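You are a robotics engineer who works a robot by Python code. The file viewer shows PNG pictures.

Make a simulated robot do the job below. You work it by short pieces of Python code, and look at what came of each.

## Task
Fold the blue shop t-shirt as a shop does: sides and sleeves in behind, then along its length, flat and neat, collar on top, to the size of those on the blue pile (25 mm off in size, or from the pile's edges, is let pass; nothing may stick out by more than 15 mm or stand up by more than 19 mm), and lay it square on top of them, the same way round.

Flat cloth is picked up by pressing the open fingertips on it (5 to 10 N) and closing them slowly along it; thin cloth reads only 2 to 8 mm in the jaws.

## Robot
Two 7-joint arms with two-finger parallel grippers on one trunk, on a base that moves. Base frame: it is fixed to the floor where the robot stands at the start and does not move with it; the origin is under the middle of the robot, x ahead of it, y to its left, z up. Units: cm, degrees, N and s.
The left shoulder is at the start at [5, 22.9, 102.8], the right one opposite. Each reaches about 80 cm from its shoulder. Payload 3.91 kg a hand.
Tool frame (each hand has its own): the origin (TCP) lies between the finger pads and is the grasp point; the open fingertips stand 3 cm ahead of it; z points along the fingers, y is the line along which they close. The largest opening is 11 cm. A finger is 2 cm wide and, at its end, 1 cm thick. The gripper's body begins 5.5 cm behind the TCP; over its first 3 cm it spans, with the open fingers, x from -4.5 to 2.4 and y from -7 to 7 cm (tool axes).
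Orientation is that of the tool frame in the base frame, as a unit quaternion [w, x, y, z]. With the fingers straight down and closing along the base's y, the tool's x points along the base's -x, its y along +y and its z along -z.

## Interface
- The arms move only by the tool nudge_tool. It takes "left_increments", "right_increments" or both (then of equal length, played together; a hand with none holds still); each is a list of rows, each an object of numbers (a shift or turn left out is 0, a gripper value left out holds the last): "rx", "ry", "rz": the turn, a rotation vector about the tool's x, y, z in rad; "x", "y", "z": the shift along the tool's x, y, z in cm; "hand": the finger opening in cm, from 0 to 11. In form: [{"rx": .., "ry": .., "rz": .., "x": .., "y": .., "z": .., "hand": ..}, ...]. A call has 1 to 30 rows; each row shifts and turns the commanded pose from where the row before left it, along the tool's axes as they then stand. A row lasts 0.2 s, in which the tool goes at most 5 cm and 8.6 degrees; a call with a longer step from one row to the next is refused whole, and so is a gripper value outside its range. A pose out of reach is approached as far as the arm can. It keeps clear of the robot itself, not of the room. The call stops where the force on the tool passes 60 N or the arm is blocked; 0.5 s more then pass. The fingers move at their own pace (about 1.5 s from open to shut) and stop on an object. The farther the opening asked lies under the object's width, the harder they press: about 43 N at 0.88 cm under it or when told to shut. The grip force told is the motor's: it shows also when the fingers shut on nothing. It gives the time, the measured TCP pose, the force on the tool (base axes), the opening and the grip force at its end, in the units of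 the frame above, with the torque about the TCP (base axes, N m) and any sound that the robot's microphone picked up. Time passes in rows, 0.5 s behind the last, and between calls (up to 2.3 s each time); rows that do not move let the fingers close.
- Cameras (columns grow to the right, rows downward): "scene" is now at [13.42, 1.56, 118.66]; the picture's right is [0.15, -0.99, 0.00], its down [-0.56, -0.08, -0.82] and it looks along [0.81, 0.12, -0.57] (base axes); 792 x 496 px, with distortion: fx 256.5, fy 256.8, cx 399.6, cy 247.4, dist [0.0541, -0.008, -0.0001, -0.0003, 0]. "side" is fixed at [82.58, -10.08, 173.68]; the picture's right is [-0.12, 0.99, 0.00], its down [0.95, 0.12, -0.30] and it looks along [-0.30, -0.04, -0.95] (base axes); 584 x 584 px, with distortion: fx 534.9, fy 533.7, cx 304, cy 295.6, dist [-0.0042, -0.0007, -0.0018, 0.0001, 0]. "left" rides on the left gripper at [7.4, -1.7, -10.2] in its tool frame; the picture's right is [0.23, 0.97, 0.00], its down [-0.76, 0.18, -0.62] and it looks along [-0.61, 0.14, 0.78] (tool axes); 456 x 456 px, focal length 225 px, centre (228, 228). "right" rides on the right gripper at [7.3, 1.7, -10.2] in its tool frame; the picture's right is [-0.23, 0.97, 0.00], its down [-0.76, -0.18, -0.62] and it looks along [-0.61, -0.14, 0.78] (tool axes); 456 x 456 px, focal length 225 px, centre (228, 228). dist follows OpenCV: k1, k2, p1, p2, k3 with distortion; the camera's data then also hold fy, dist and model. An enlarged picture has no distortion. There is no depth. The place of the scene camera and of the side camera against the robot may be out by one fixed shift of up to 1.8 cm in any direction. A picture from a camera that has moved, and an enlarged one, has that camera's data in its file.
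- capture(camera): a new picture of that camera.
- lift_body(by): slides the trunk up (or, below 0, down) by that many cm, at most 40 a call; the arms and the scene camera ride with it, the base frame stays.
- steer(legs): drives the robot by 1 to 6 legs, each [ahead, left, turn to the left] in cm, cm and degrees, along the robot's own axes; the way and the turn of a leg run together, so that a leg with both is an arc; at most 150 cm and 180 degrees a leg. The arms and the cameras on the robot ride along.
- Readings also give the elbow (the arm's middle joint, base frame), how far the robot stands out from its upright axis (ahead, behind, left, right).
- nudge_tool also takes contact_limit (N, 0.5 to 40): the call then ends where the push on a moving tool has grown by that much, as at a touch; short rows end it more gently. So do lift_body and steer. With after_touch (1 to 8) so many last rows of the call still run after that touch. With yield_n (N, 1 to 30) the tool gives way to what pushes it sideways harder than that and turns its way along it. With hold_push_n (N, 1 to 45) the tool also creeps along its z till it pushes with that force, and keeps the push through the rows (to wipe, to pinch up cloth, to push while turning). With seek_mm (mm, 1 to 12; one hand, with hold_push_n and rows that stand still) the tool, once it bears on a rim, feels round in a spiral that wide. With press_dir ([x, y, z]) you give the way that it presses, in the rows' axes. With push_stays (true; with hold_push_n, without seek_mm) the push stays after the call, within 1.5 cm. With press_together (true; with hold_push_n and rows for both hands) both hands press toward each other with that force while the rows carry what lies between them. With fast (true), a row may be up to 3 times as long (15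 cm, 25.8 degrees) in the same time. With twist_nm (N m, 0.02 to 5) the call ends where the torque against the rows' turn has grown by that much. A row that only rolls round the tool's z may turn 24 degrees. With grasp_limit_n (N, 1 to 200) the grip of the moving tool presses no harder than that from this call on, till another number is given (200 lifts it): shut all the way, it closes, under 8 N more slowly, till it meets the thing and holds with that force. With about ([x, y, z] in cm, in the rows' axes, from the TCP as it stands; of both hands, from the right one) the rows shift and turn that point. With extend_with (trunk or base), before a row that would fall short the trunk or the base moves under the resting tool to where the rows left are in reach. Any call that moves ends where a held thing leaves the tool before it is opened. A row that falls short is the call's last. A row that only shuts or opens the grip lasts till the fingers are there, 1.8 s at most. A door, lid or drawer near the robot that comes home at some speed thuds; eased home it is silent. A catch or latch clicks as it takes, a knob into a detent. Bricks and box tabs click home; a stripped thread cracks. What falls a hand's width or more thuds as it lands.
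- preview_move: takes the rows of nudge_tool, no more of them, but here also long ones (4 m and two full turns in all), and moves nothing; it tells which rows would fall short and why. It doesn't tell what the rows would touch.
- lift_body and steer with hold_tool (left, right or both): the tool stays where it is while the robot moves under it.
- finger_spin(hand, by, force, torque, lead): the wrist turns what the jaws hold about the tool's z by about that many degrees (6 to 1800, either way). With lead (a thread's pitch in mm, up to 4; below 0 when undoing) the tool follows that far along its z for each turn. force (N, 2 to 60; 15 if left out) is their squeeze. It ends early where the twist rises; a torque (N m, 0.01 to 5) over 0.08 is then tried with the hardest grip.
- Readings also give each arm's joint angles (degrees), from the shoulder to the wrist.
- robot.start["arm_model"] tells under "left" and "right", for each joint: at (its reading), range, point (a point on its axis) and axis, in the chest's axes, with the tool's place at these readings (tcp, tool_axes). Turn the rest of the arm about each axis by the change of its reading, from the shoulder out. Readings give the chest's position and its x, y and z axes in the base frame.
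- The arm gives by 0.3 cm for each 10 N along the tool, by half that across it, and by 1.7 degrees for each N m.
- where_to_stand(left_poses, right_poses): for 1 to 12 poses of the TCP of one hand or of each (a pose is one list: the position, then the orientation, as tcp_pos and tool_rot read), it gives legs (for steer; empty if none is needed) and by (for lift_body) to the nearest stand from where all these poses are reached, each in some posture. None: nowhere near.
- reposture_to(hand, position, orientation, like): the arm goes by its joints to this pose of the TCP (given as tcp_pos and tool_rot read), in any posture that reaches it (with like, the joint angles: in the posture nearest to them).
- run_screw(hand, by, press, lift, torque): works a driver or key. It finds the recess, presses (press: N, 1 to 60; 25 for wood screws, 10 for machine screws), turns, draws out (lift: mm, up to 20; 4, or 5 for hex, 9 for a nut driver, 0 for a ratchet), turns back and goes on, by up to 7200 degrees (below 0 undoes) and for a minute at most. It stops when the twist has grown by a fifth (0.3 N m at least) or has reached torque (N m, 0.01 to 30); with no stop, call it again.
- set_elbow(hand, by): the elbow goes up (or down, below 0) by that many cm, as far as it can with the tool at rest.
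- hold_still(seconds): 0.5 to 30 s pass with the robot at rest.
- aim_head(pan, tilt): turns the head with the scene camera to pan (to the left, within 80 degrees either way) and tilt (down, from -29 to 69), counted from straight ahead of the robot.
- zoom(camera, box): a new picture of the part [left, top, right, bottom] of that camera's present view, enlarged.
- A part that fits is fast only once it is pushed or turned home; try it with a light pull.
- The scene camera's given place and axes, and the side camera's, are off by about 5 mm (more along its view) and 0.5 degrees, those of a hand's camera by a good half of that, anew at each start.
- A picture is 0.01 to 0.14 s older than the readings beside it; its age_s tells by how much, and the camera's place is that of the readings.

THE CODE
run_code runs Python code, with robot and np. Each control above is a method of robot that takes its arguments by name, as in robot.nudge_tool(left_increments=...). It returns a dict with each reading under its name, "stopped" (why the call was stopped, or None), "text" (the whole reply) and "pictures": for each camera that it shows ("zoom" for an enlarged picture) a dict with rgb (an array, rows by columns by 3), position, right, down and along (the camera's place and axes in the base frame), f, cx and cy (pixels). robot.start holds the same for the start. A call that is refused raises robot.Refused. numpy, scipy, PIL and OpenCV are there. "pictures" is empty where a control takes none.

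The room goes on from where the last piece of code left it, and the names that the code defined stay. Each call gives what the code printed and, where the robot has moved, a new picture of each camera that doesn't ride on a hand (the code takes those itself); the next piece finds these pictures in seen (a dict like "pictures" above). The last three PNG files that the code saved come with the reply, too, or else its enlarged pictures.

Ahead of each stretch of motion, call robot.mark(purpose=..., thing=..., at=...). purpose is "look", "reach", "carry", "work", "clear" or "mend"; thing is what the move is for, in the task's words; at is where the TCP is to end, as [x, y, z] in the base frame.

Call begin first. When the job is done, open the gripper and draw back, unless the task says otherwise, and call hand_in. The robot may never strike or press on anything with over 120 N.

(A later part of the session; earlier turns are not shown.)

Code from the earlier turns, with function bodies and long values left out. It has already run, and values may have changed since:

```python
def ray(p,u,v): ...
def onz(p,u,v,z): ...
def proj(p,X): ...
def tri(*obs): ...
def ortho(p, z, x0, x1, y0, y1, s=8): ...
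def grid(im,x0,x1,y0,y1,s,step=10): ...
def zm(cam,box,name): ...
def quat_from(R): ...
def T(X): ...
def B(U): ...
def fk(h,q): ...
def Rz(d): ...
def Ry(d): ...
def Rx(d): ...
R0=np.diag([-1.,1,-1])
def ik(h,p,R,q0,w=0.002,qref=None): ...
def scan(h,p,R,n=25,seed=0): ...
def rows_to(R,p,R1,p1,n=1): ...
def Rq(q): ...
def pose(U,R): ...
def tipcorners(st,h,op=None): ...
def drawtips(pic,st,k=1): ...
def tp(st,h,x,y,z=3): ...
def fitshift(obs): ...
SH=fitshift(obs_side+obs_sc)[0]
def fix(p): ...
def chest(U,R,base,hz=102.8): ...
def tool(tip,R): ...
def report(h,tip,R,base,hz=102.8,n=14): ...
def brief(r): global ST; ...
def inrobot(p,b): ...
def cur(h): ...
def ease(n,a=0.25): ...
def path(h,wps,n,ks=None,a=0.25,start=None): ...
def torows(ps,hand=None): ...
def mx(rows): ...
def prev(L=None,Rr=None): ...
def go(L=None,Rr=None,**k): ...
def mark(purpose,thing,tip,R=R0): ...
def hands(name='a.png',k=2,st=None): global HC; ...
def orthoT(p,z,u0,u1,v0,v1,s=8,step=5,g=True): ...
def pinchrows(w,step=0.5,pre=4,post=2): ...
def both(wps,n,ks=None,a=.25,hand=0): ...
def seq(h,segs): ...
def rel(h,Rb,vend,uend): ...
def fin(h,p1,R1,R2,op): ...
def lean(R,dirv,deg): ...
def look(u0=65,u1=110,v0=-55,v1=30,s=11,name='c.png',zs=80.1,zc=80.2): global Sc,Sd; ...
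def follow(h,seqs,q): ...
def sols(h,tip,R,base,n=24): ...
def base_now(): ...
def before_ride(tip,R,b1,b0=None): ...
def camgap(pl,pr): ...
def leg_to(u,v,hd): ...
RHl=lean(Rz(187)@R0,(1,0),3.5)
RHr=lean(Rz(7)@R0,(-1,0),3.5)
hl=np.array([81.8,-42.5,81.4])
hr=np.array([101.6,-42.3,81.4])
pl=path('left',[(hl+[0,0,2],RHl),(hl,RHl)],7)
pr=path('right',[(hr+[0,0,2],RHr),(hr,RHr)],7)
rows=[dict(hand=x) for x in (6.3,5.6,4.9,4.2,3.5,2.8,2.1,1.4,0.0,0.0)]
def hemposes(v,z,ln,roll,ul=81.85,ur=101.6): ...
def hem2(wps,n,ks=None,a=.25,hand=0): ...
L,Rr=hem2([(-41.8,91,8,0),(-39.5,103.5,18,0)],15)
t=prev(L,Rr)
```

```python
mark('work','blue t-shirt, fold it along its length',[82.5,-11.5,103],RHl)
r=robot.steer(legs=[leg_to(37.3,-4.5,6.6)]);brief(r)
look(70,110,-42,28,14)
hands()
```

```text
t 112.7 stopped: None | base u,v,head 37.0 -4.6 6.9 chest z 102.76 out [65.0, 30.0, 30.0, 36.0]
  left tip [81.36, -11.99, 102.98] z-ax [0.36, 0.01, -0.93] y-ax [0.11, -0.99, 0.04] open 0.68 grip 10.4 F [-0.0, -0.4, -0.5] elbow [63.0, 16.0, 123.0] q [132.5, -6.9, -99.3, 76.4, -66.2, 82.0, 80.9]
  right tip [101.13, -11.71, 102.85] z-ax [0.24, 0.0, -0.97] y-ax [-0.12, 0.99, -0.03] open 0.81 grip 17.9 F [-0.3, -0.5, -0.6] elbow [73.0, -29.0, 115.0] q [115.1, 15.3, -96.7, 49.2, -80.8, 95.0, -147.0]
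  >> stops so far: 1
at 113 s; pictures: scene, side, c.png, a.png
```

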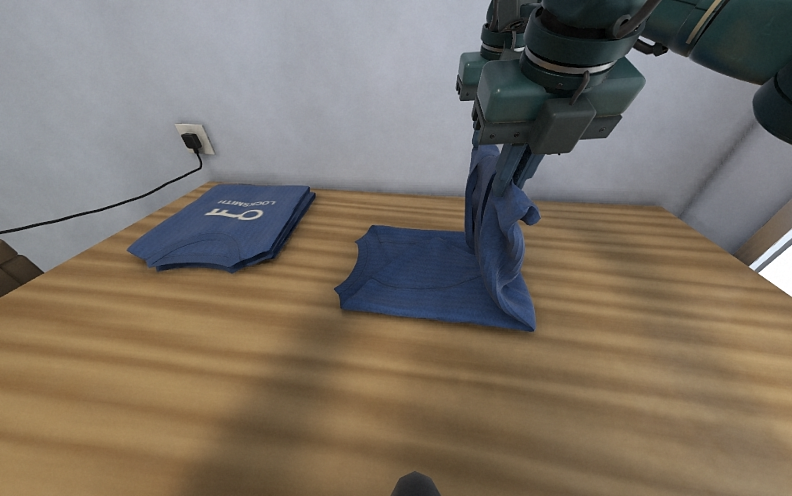

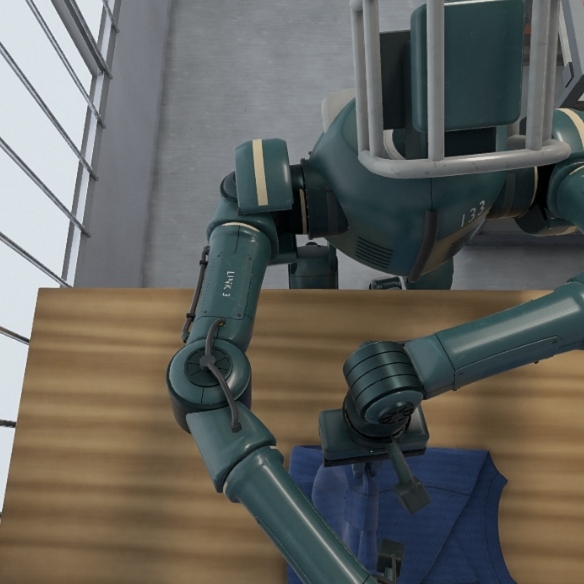

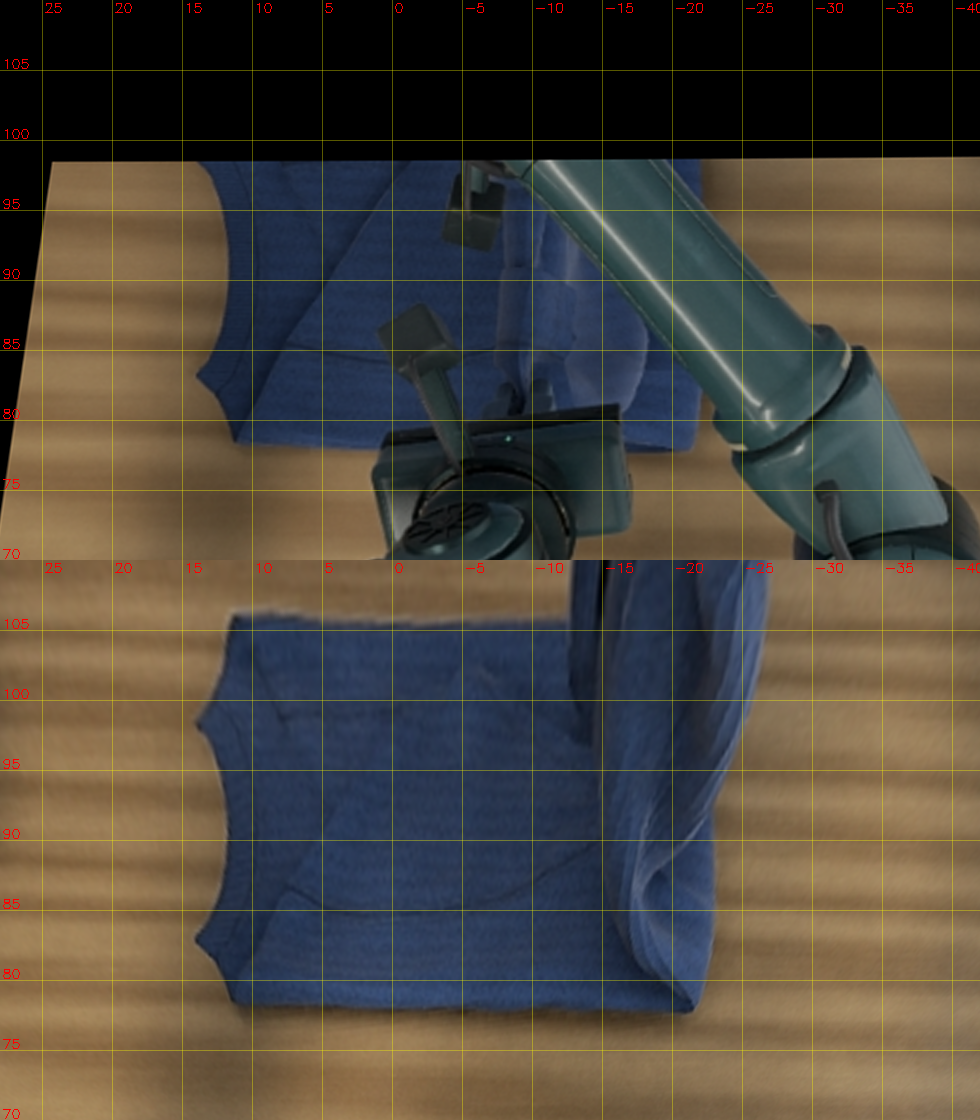

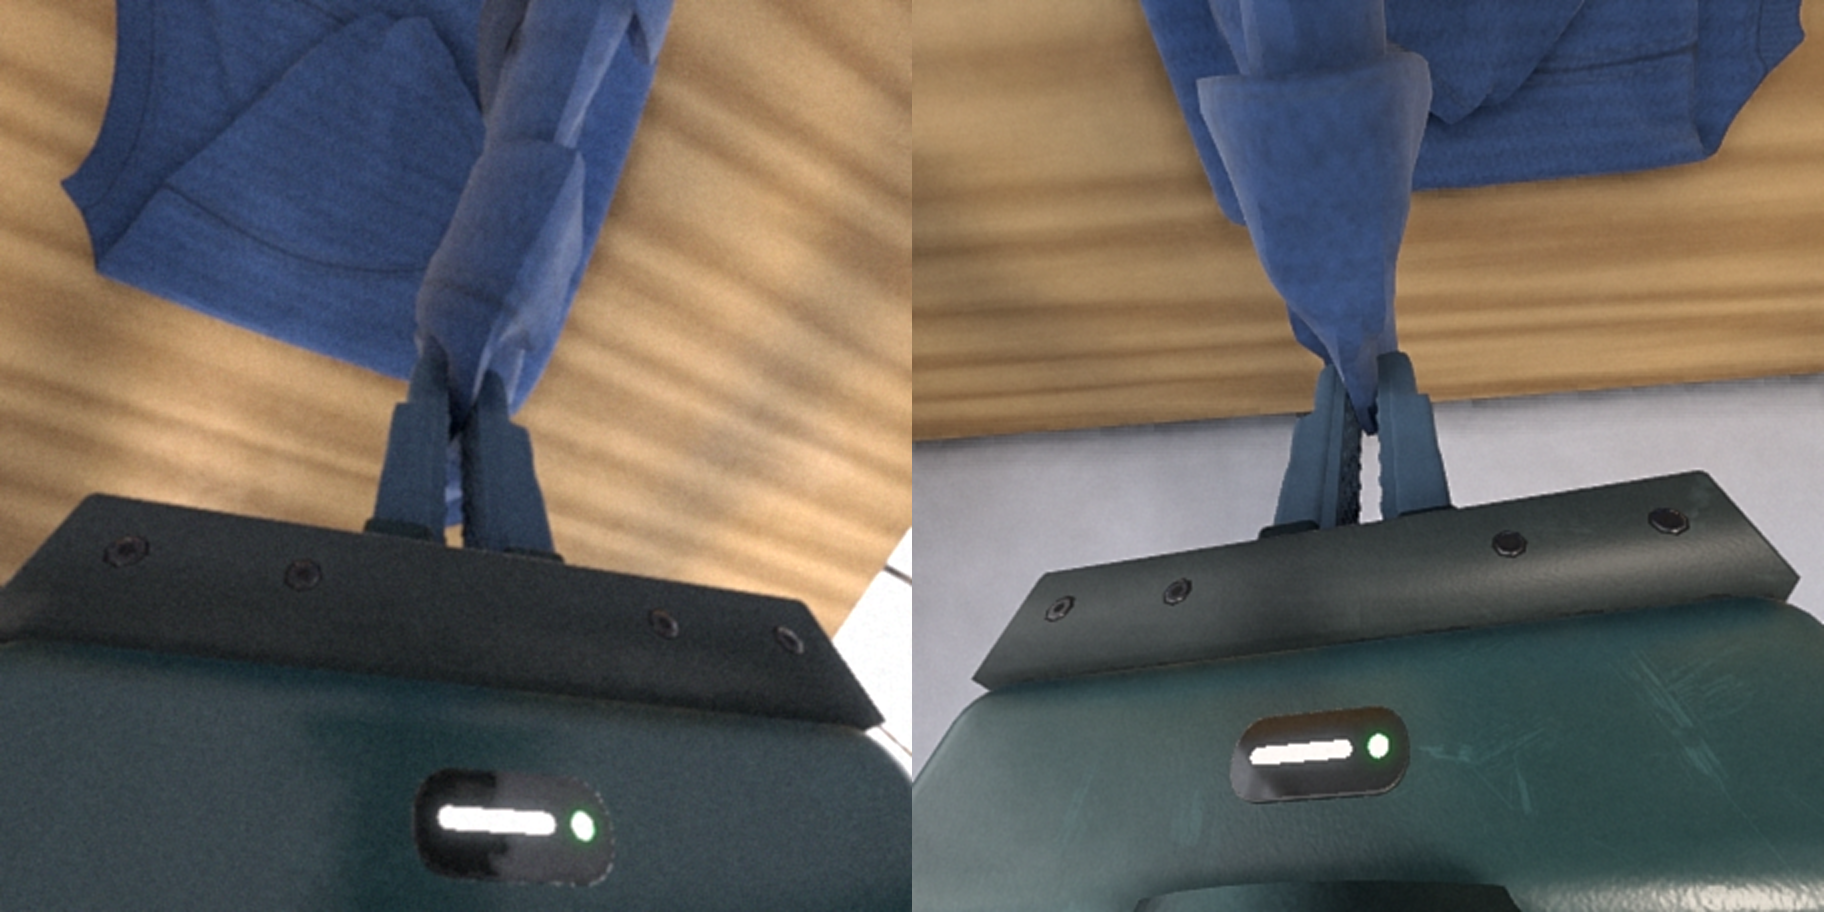

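```python
L,Rr=hem2([(-6.3,98.5,18,0,81.9,101.8),(-2.5,93.5,17,2,82.3,102.2)],8,a=.3)
t=prev(L,Rr)
if 'every row' in t:
    mark('work','blue t-shirt, fold it along its length',[82.4,2.5,83.3],RHl)
    r=go(L,Rr)
    r=robot.steer(legs=[leg_to(36.8,9.5,13)],hold_tool='both');brief(r)
    L,Rr=hem2([(.6,88.5,10,10,82.4,102.3),(2.5,83.3,4,18,82.4,102.3)],9,a=.3)
    t=prev(L,Rr)
    if 'every row' in t: r=go(L,Rr)
    look(70,110,-32,28,14)
    hands()
```

```text
gap 7.4
L 8 (np.float64(2.38), np.float64(0.8))
R 8 (np.float64(2.37), np.float64(0.8))
every row is in reach
t 115.4 stopped: None | base u,v,head 37.0 -4.5 6.9 chest z 102.77 out [67.0, 30.0, 32.0, 30.0]
  left tip [82.28, -2.59, 93.54] z-ax [0.35, -0.03, -0.94] y-ax [0.12, -0.99, 0.07] open 0.68 grip 10.5 F [0.2, -0.1, -0.5] elbow [64.0, 26.0, 120.0] q [125.8, 10.2, -107.8, 99.5, -76.2, 69.2, 86.0]
  right tip [102.2, -2.27, 93.4] z-ax [0.23, -0.03, -0.97] y-ax [-0.12, 0.99, -0.06] open 0.81 grip 18.2 F [-0.1, 0.1, 0.2] elbow [74.0, -21.0, 111.0] q [105.4, -0.2, -99.0, 37.2, -84.0, 88.5, -143.9]
  >> left joints allow a turn about the tool's z of: [260.0, -90.0] | right joints allow a turn about the tool's z of: [310.0, -20.0] | stops so far: 1
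t 119.5 stopped: stopped in leg 1: the robot was blocked (the scanner: something stands in the base's way); the commanded pose is now the measured one | base u,v,head 37.3 1.8 9.5 chest z 102.77 out [66.0, 30.0, 30.0, 37.0]
  left tip [82.4, -2.72, 93.48] z-ax [0.35, -0.03, -0.94] y-ax [0.12, -0.99, 0.08] open 0.68 grip 10.6 F [0.3, -0.2, -0.7] elbow [65.0, 26.0, 120.0] q [123.9, -3.8, -104.4, 87.6, -74.8, 70.7, 86.6]
  right tip [102.23, -2.44, 93.5] z-ax [0.23, -0.03, -0.97] y-ax [-0.12, 0.99, -0.06] open 0.81 grip 18.5 F [0.1, -0.0, -0.1] elbow [76.0, -23.0, 111.0] q [107.4, 17.9, -99.6, 56.9, -85.0, 88.1, -139.9]
  >> stops so far: 2 | stopped in leg 1: the robot was blocked (the scanner: something stands in the base's way); the commanded pose is now the measured one
gap 5.6
L 9 (np.float64(1.87), np.float64(3.3))
R 9 (np.float64(1.89), np.float64(3.3))
right hand would fall short: row 7, 8 (row 7: joint 4 at its end (1 is at the shoulder); short by 1.6 cm and 3.0 degrees; no clear posture reaches the last pose from here; it does with the base 7.1 cm ahead and 7.1 to the left; it does with the tool turned by [26.0, -15.0, 6.0] degrees about the base axes; with extend_with the robot looks for a place from which the rows are in reach)
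at 120 s; pictures: scene, side, c.png, a.png
```

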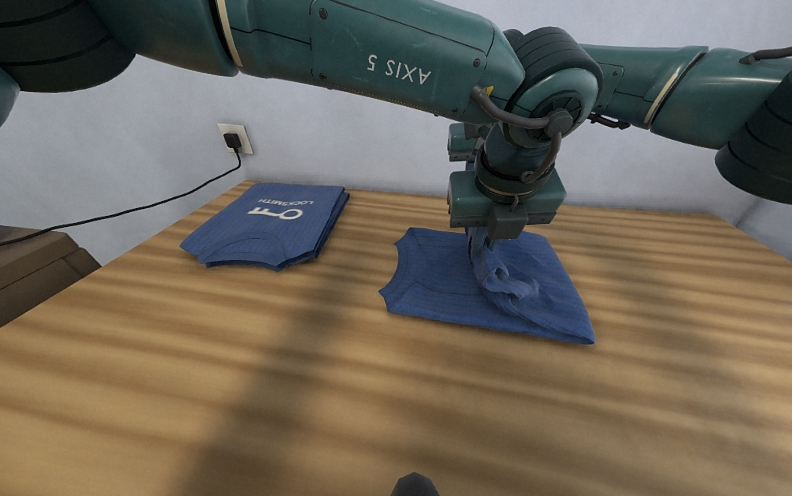

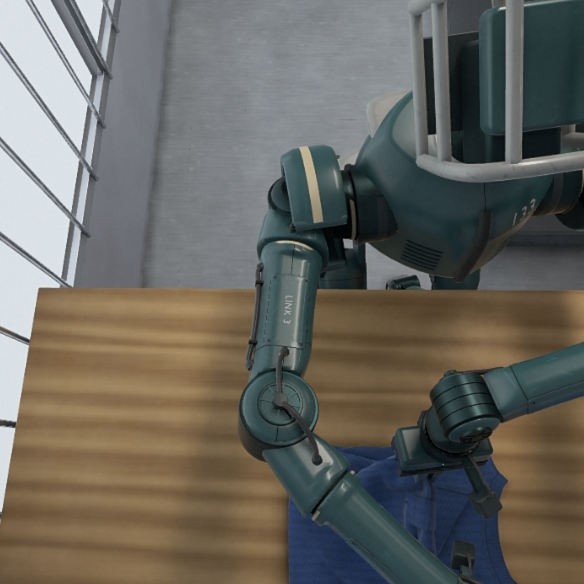

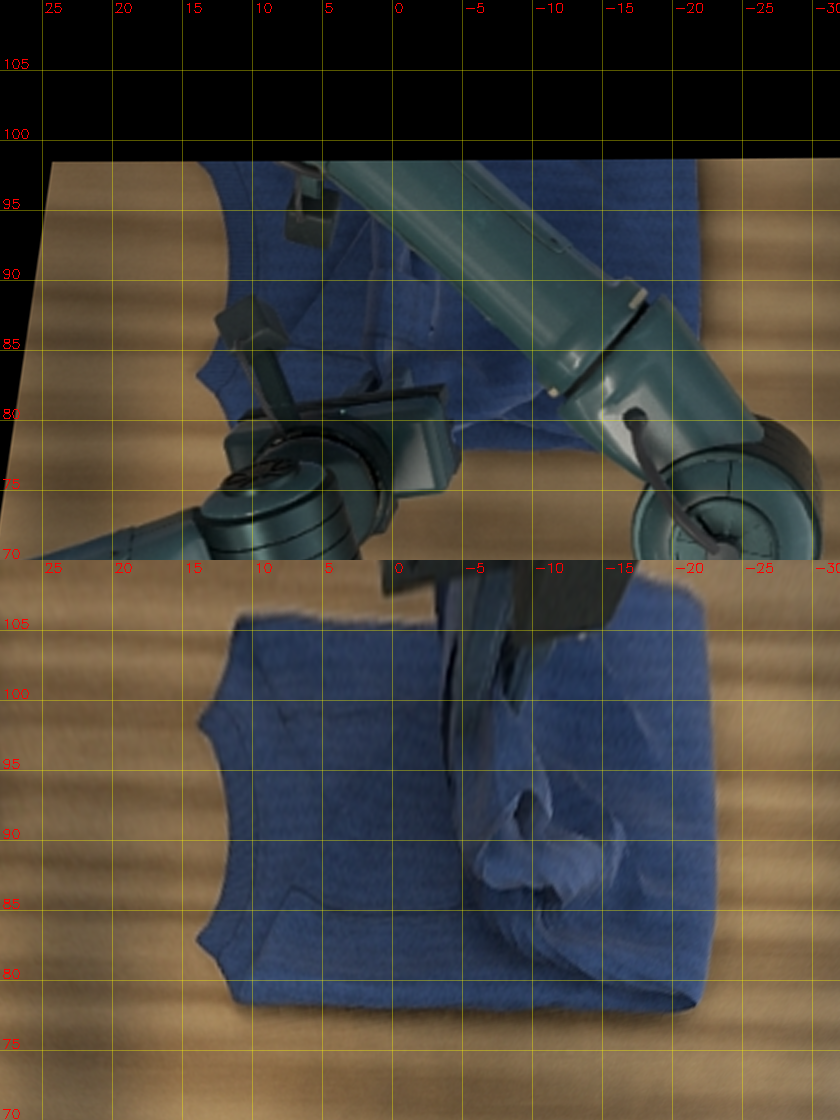

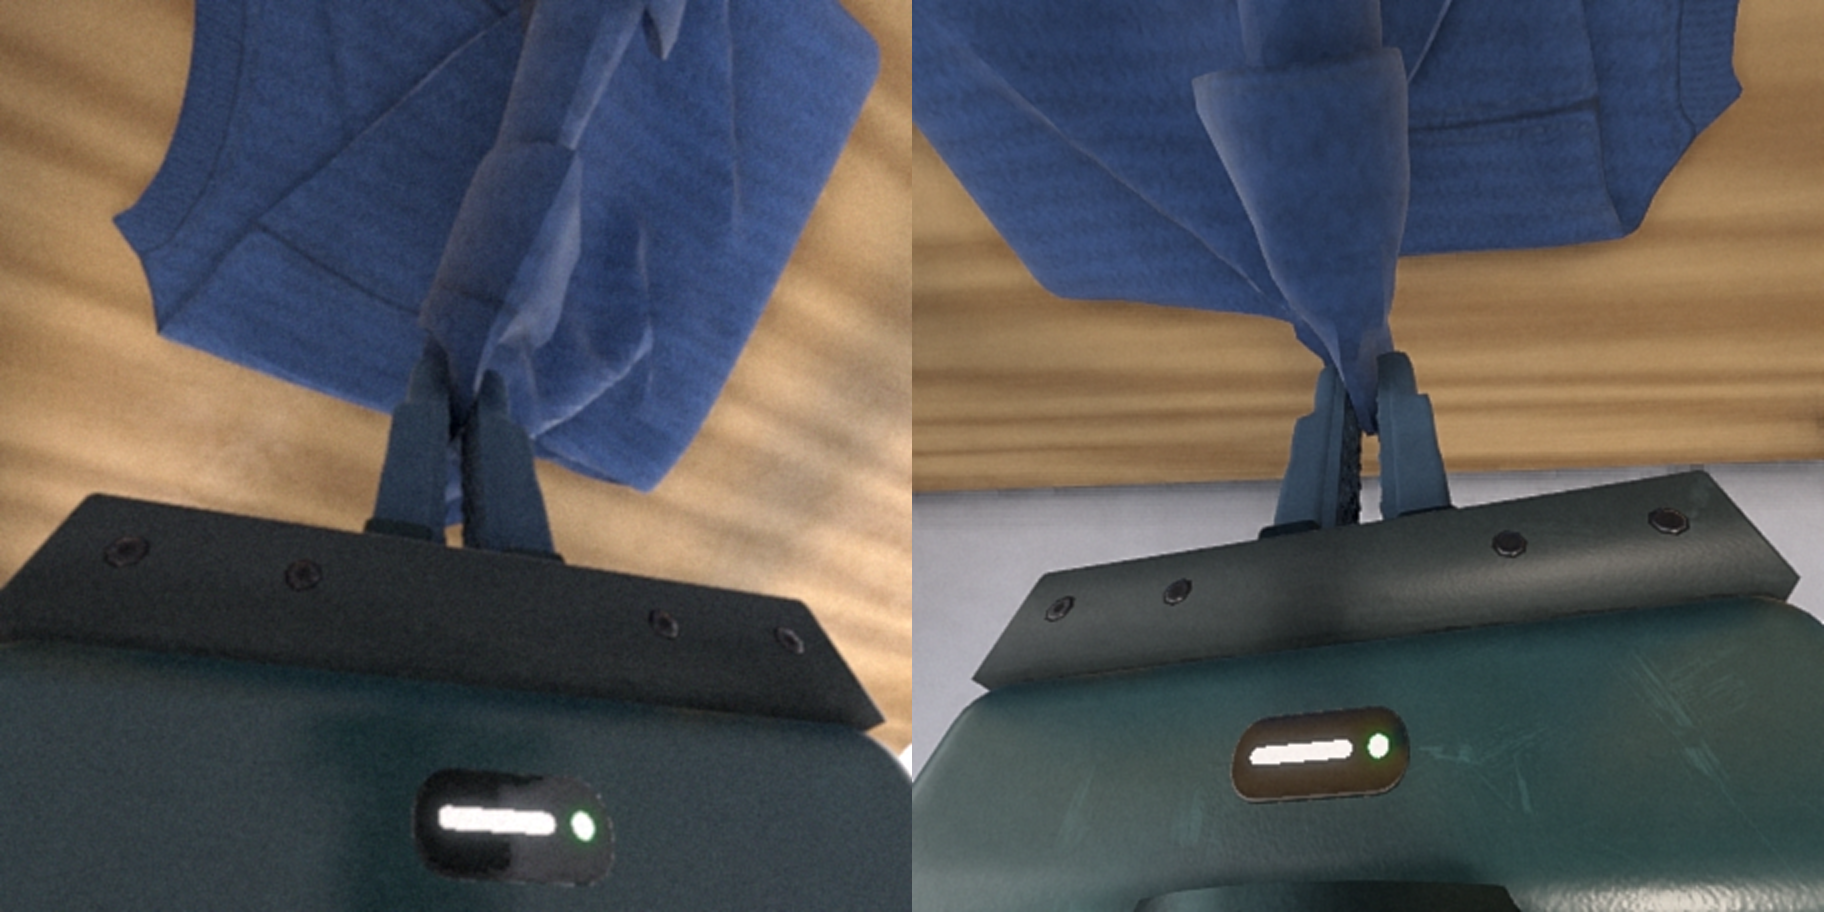

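```python
for ln,ro in ((10,12),(12,12),(14,12),(14,8)):
    L,Rr=hem2([(.7,88.5,15,ro*.6,82.3,102.3),(2.7,83.4,ln,ro,82.3,102.3)],9,a=.3)
    t=prev(L,Rr)
    if 'every row' in t:
        r=go(L,Rr);break
look(70,110,-32,28,14)
hands()
Za=zm('scene',[370,215,610,365],'b.png')
```

```text
gap 6.3
L 9 (np.float64(1.85), np.float64(2.3))
R 9 (np.float64(1.86), np.float64(2.3))
every row is in reach
t 121.7 stopped: None | base u,v,head 37.3 1.8 9.5 chest z 102.77 out [68.0, 30.0, 32.0, 30.0]
  left tip [82.3, 2.51, 83.41] z-ax [0.23, -0.2, -0.95] y-ax [0.12, -0.96, 0.23] open 0.68 grip 10.4 F [-0.5, -0.3, 0.2] elbow [66.0, 33.0, 113.0] q [111.6, 9.6, -110.9, 98.6, -81.7, 56.1, 85.9]
  right tip [102.25, 2.92, 83.45] z-ax [0.12, -0.21, -0.97] y-ax [-0.12, 0.97, -0.22] open 0.81 grip 17.7 F [0.6, -0.4, 0.4] elbow [76.0, -11.0, 105.0] q [95.7, -4.1, -104.6, 28.0, -87.5, 90.9, -147.1]
  >> left joints allow a turn about the tool's z of: [250.0, -90.0] | right joints allow a turn about the tool's z of: [320.0, -20.0] | stops so far: 2
at 123 s; pictures: scene, side, c.png, a.png, b.png
```

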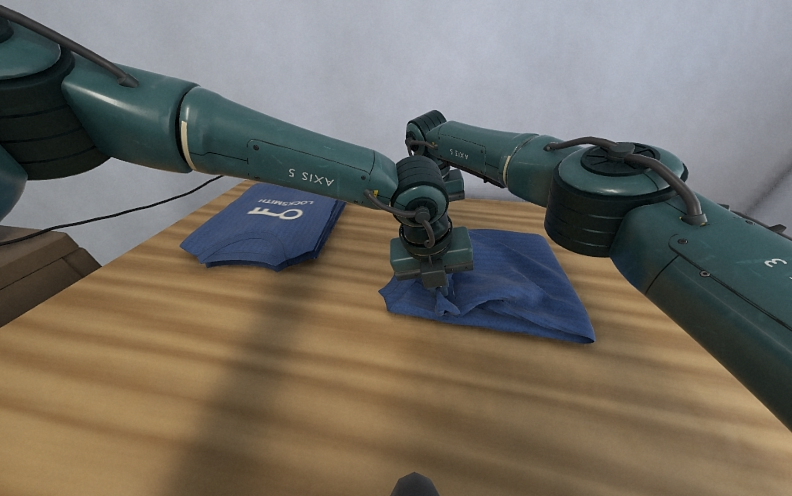

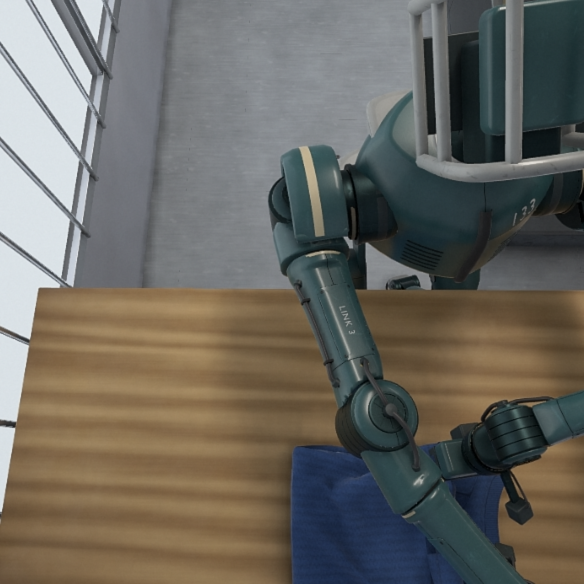

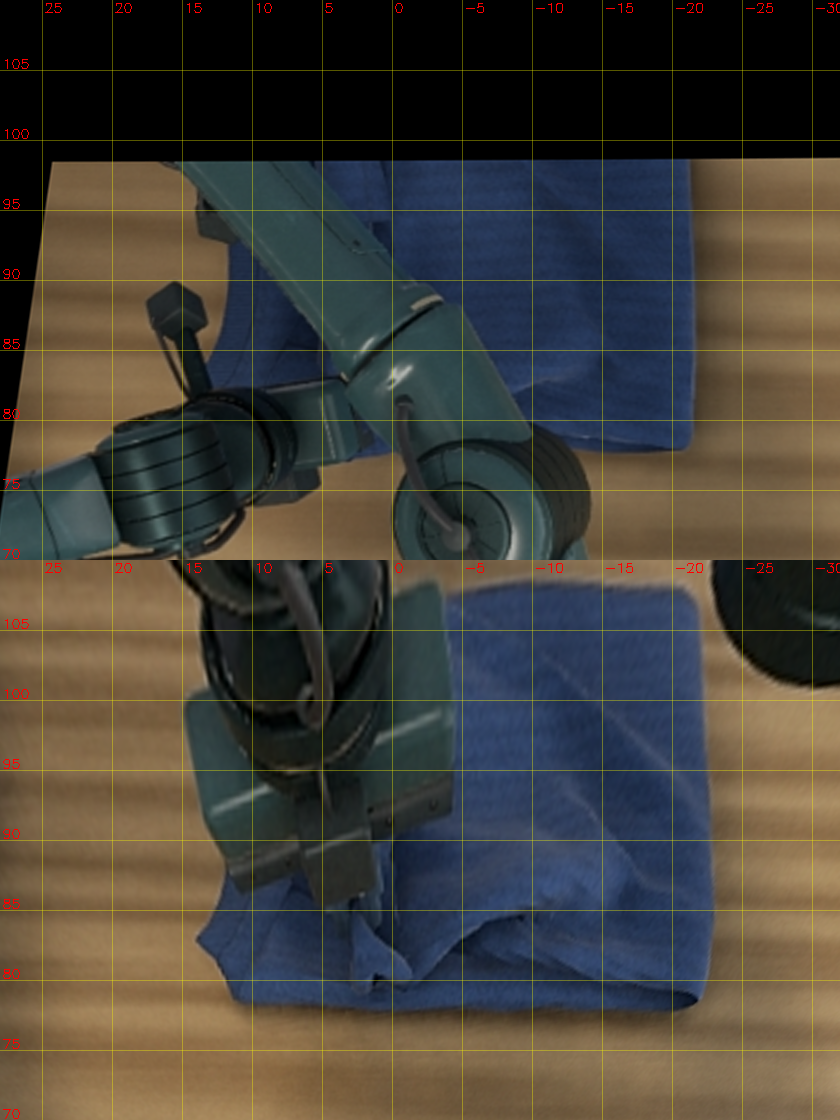

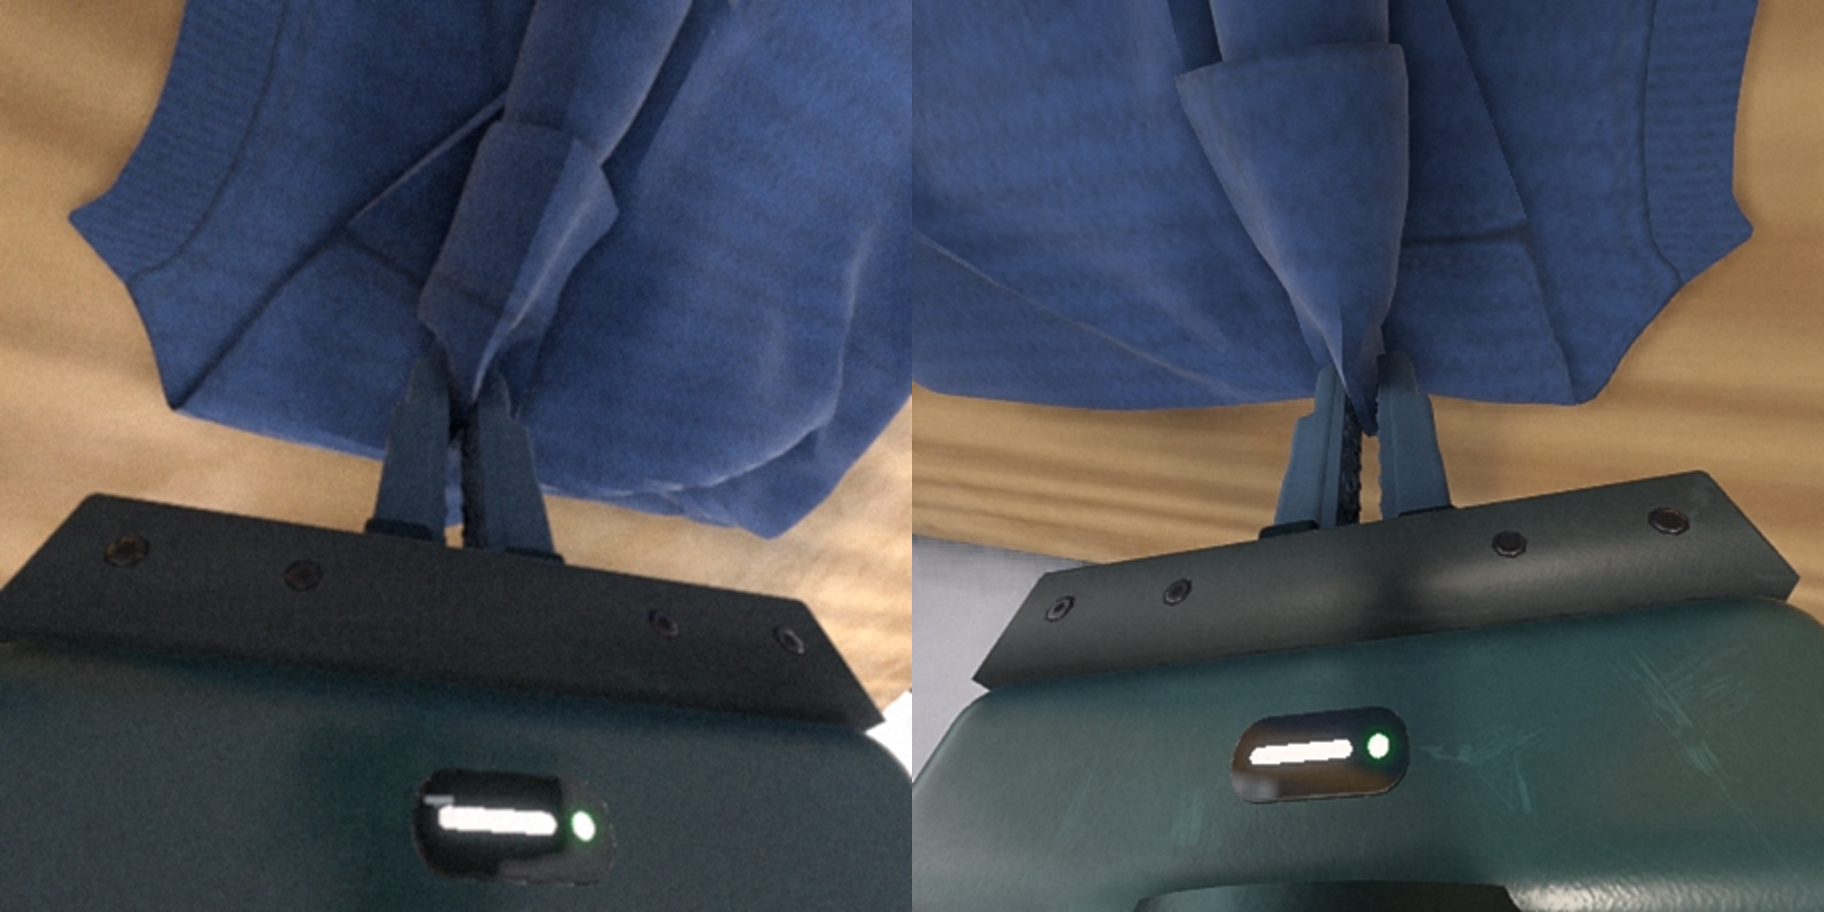

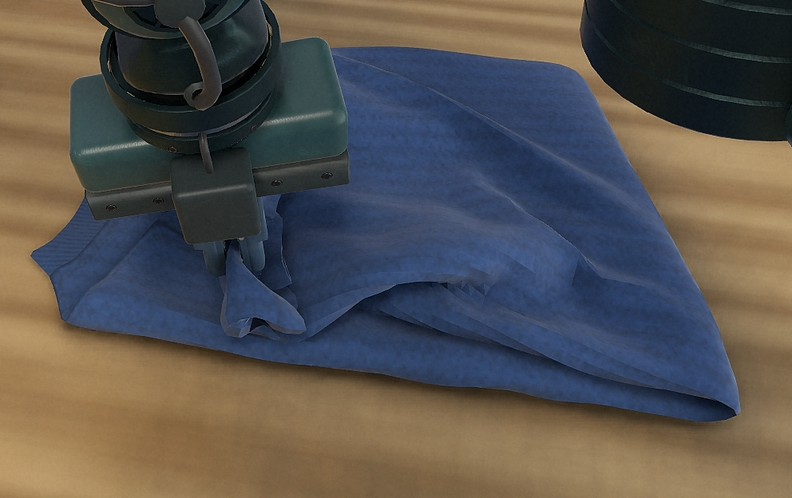

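```python
Za=zm('scene',[420,270,560,358],'a.png')
Zb=zm('left',[200,0,456,270],'b.png')
Zc=zm('side',[280,430,440,584],'c.png')
```

```text
at 126 s; pictures: a.png, b.png, c.png
```

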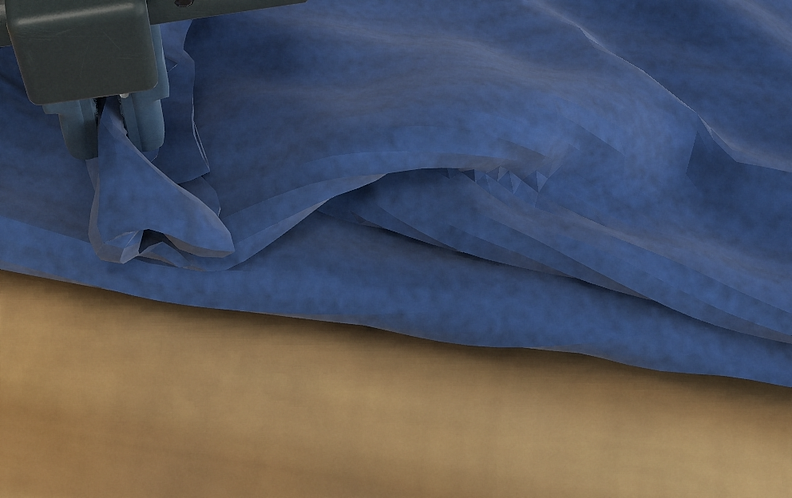

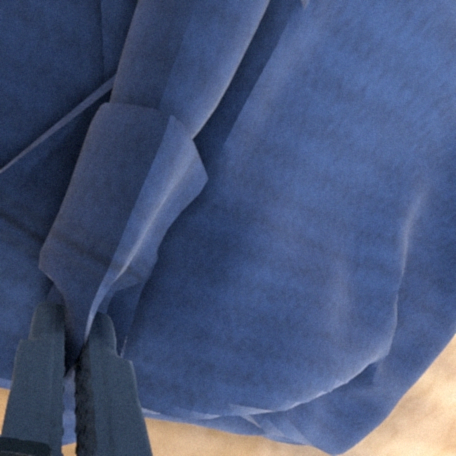

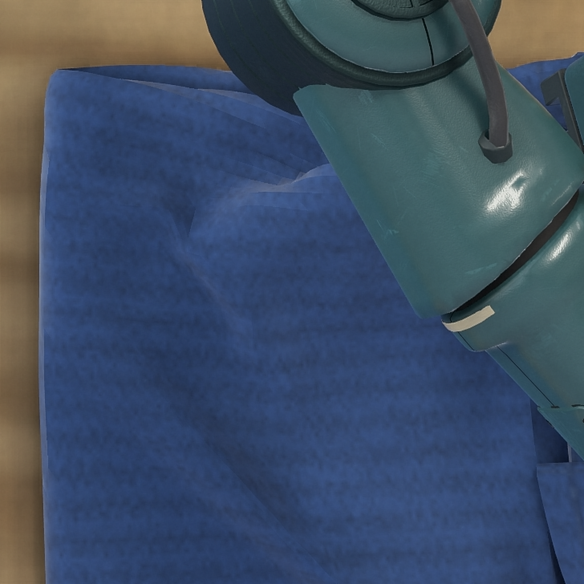

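```python
W0=hemposes(2.7,83.4,10,12,82.3,102.3);W1=hemposes(5.5,83.2,16,6,82.3,102.3);W2=hemposes(8,84.5,20,2,82.3,102.3);W3=hemposes(7.5,92,22,0,82.0,102.0)
def rel3(h,i):
    return seq(h,[([cur(h)],1,3.5,None,0),([W1[i],W2[i],W3[i]],11,3.5,[0,.3,.6,1],.2)])
L=rel3('left',0);Rr=rel3('right',1)
t=prev(L,Rr)
if 'every row' in t:
    mark('clear','blue t-shirt, let go of the hem',W3[0][0],W3[0][1])
    r=go(L,Rr)
    look(70,110,-32,28,14)
    hands()
    Za=zm('scene',[370,215,610,365],'b.png')
```

```text
L 12 (np.float64(2.42), np.float64(3.1))
R 12 (np.float64(2.43), np.float64(3.2))
every row is in reach
t 128.9 stopped: None | base u,v,head 37.3 1.8 9.5 chest z 102.8 out [66.0, 30.0, 34.0, 30.0]
  left tip [81.96, 7.43, 92.0] z-ax [0.43, -0.0, -0.9] y-ax [0.11, -0.99, 0.06] open 3.48 grip 0.1 F [0.0, -0.5, -0.4] elbow [62.0, 34.0, 121.0] q [126.6, 12.7, -110.5, 107.1, -84.1, 65.4, 89.8]
  right tip [102.11, 7.55, 91.96] z-ax [0.31, 0.0, -0.95] y-ax [-0.11, 0.99, -0.03] open 3.51 grip 0.2 F [0.1, 0.3, 0.0] elbow [76.0, -15.0, 110.0] q [104.8, 4.9, -99.3, 49.5, -88.2, 82.7, -132.7]
  >> left joints allow a turn about the tool's z of: [260.0, -80.0] | right joints allow a turn about the tool's z of: [300.0, -40.0] | stops so far: 2
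at 129 s; pictures: scene, side, c.png, a.png, b.png
```

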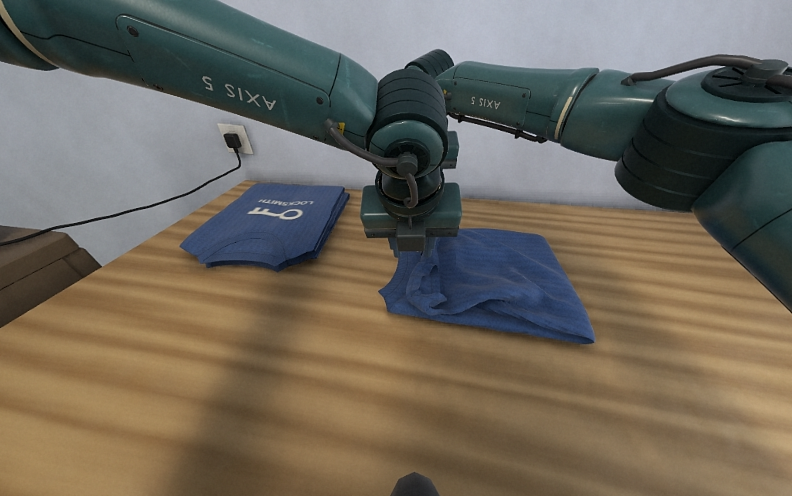

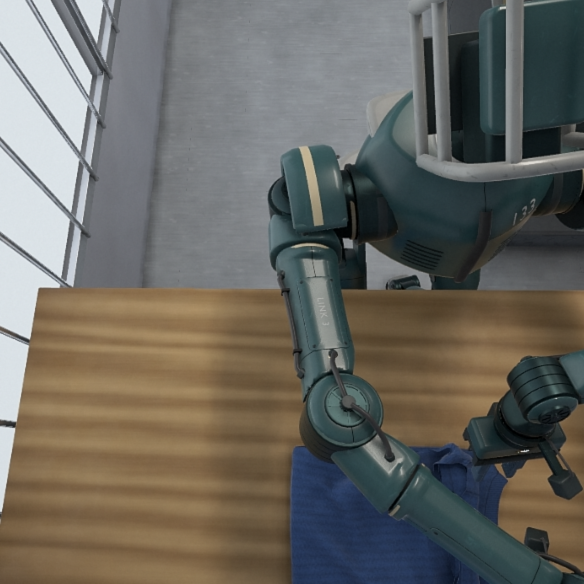

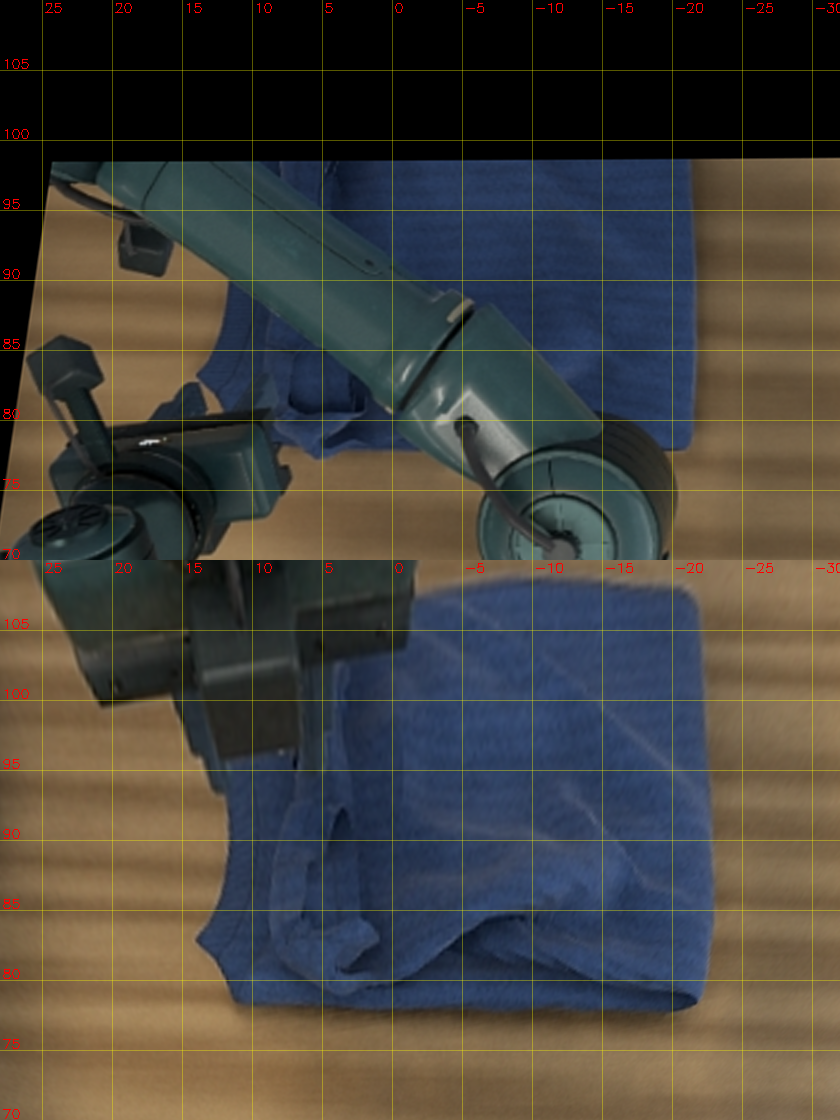

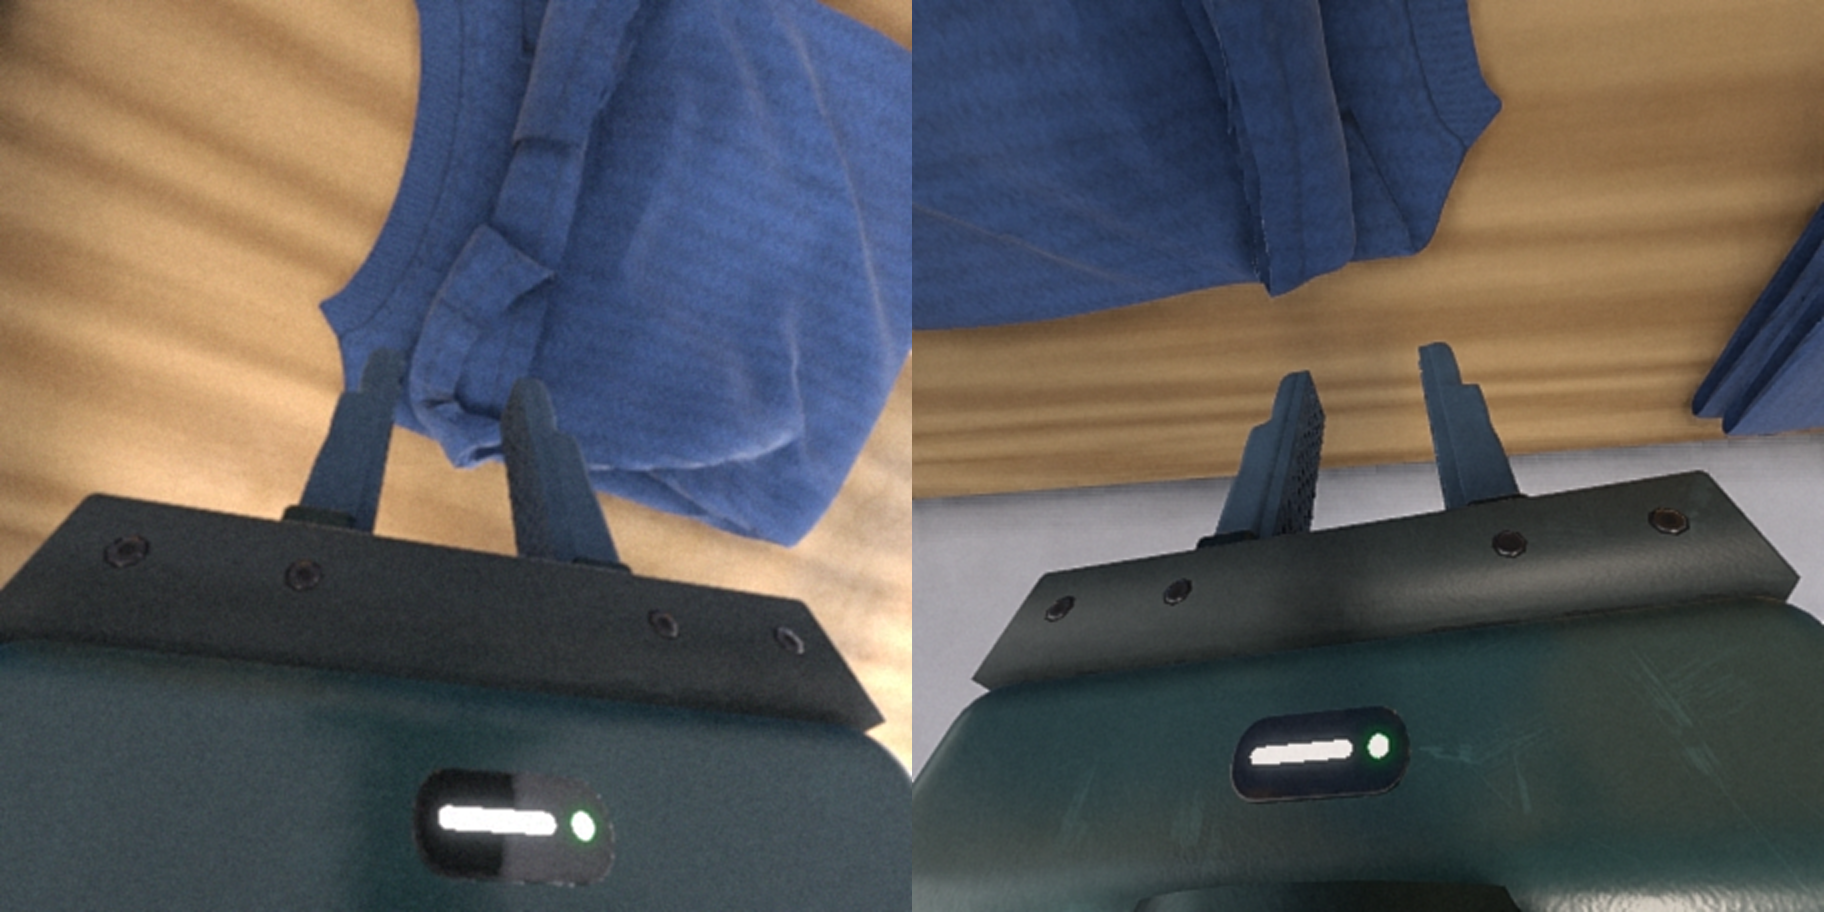

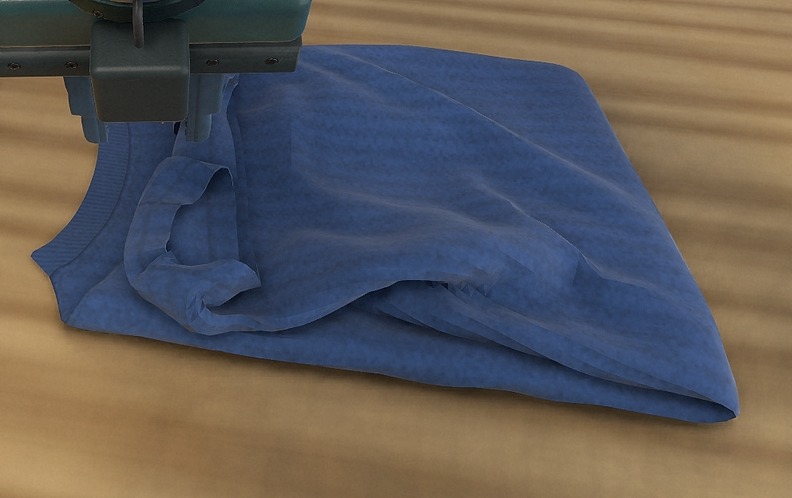

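```python
Zl=zm('left',[150,40,350,250],'a.png')
Zr=zm('right',[110,0,310,200],'b.png')
Zs=zm('scene',[390,240,490,325],'c.png')
```

```text
at 129 s; pictures: a.png, b.png, c.png
```

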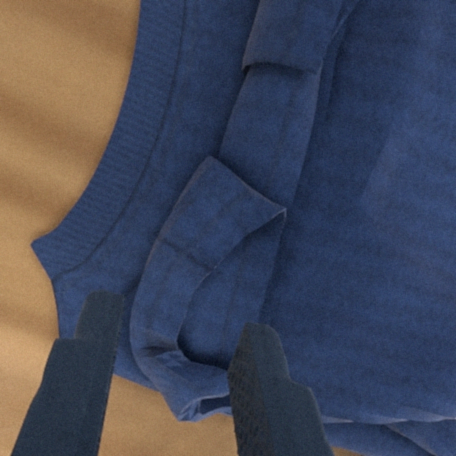

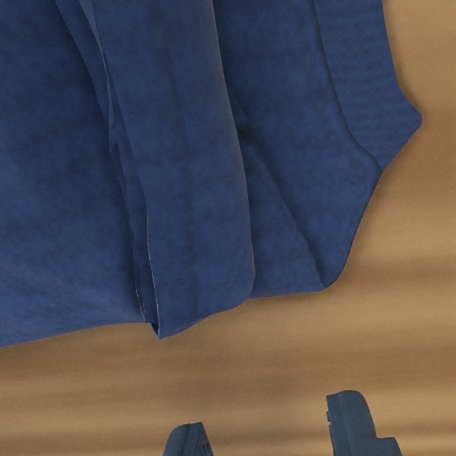

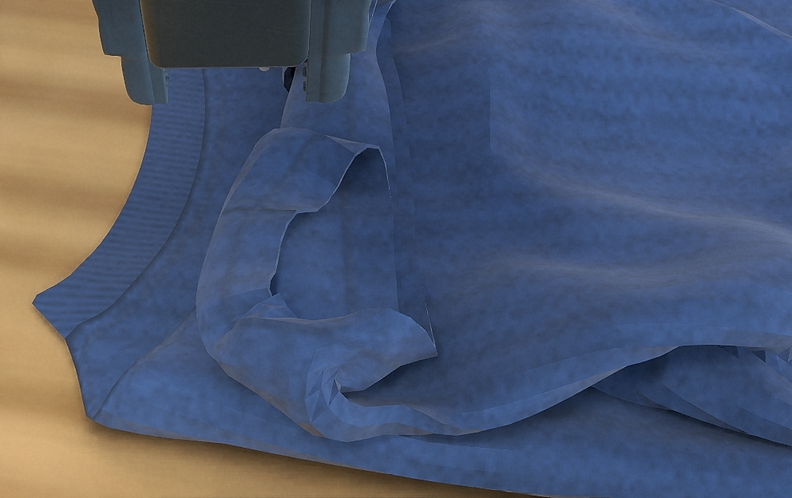

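```python
def fixh(p):
    q=dict(p);q['position']=np.array(p['position'])+SH+[0,0,.55];return q
for k,(a,b) in {'colN':((32,302),(31,244)),'flap corner':((381,148),(286,211)),'flap fold':((278,128),(211,156)),'seam edge':((297,212),(213,270)),'seam fold':((222,210),(158,240)),'edge low':((276,294),(178,350))}.items():
    X,e=tri((fixh(Zs),*a),(Zl,*b));print(k,T(X),e)
for k,(u,v,zz) in {'corner':(437,355,83),'corner2':(427,305,82.3),'edge mid':(397,250,82.2),'edge mid2':(388,100,82.2),'side out':(330,440,82.3)}.items(): print(k,T(onz(fixh(Zs),u,v,zz)))
for k,(u,v,zz) in {'far tab corner':(158,338,83),'far tab edge':(140,200,83),'far tab edge lower':(110,150,82.3),'far fold':(252,298,82.2),'far sh':(328,290,81.2),'colF':(422,120,80.5)}.items(): print(k,T(onz(Zr,u,v,zz)))
```

```text
colN [83.41 14.18 79.98] [0.01, 0.01]
flap corner [88.38  3.24 84.08] [0.03, 0.03]
flap fold [89.6   6.98 83.33] [0.24, 0.24]
seam edge [84.83  5.67 84.17] [0.01, 0.01]
seam fold [85.37  8.25 83.29] [0.13, 0.13]
edge low [80.91  6.03 84.5 ] [0.09, 0.09]
corner [80.71  1.06 83.  ]
corner2 [83.3   1.35 82.3 ]
edge mid [85.64  2.38 82.2 ]
edge mid2 [93.21  3.04 82.2 ]
side out [77.66  3.94 82.3 ]
far tab corner [104.74   2.78  83.  ]
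far tab edge [99.19  3.76 83.  ]
far tab edge lower [97.87  3.1  82.3 ]
far fold [103.9    7.04  82.2 ]
far sh [104.6   10.37  81.2 ]
colF [98.93 13.82 80.5 ]
at 129 s; pictures: none, as the robot has not moved
```

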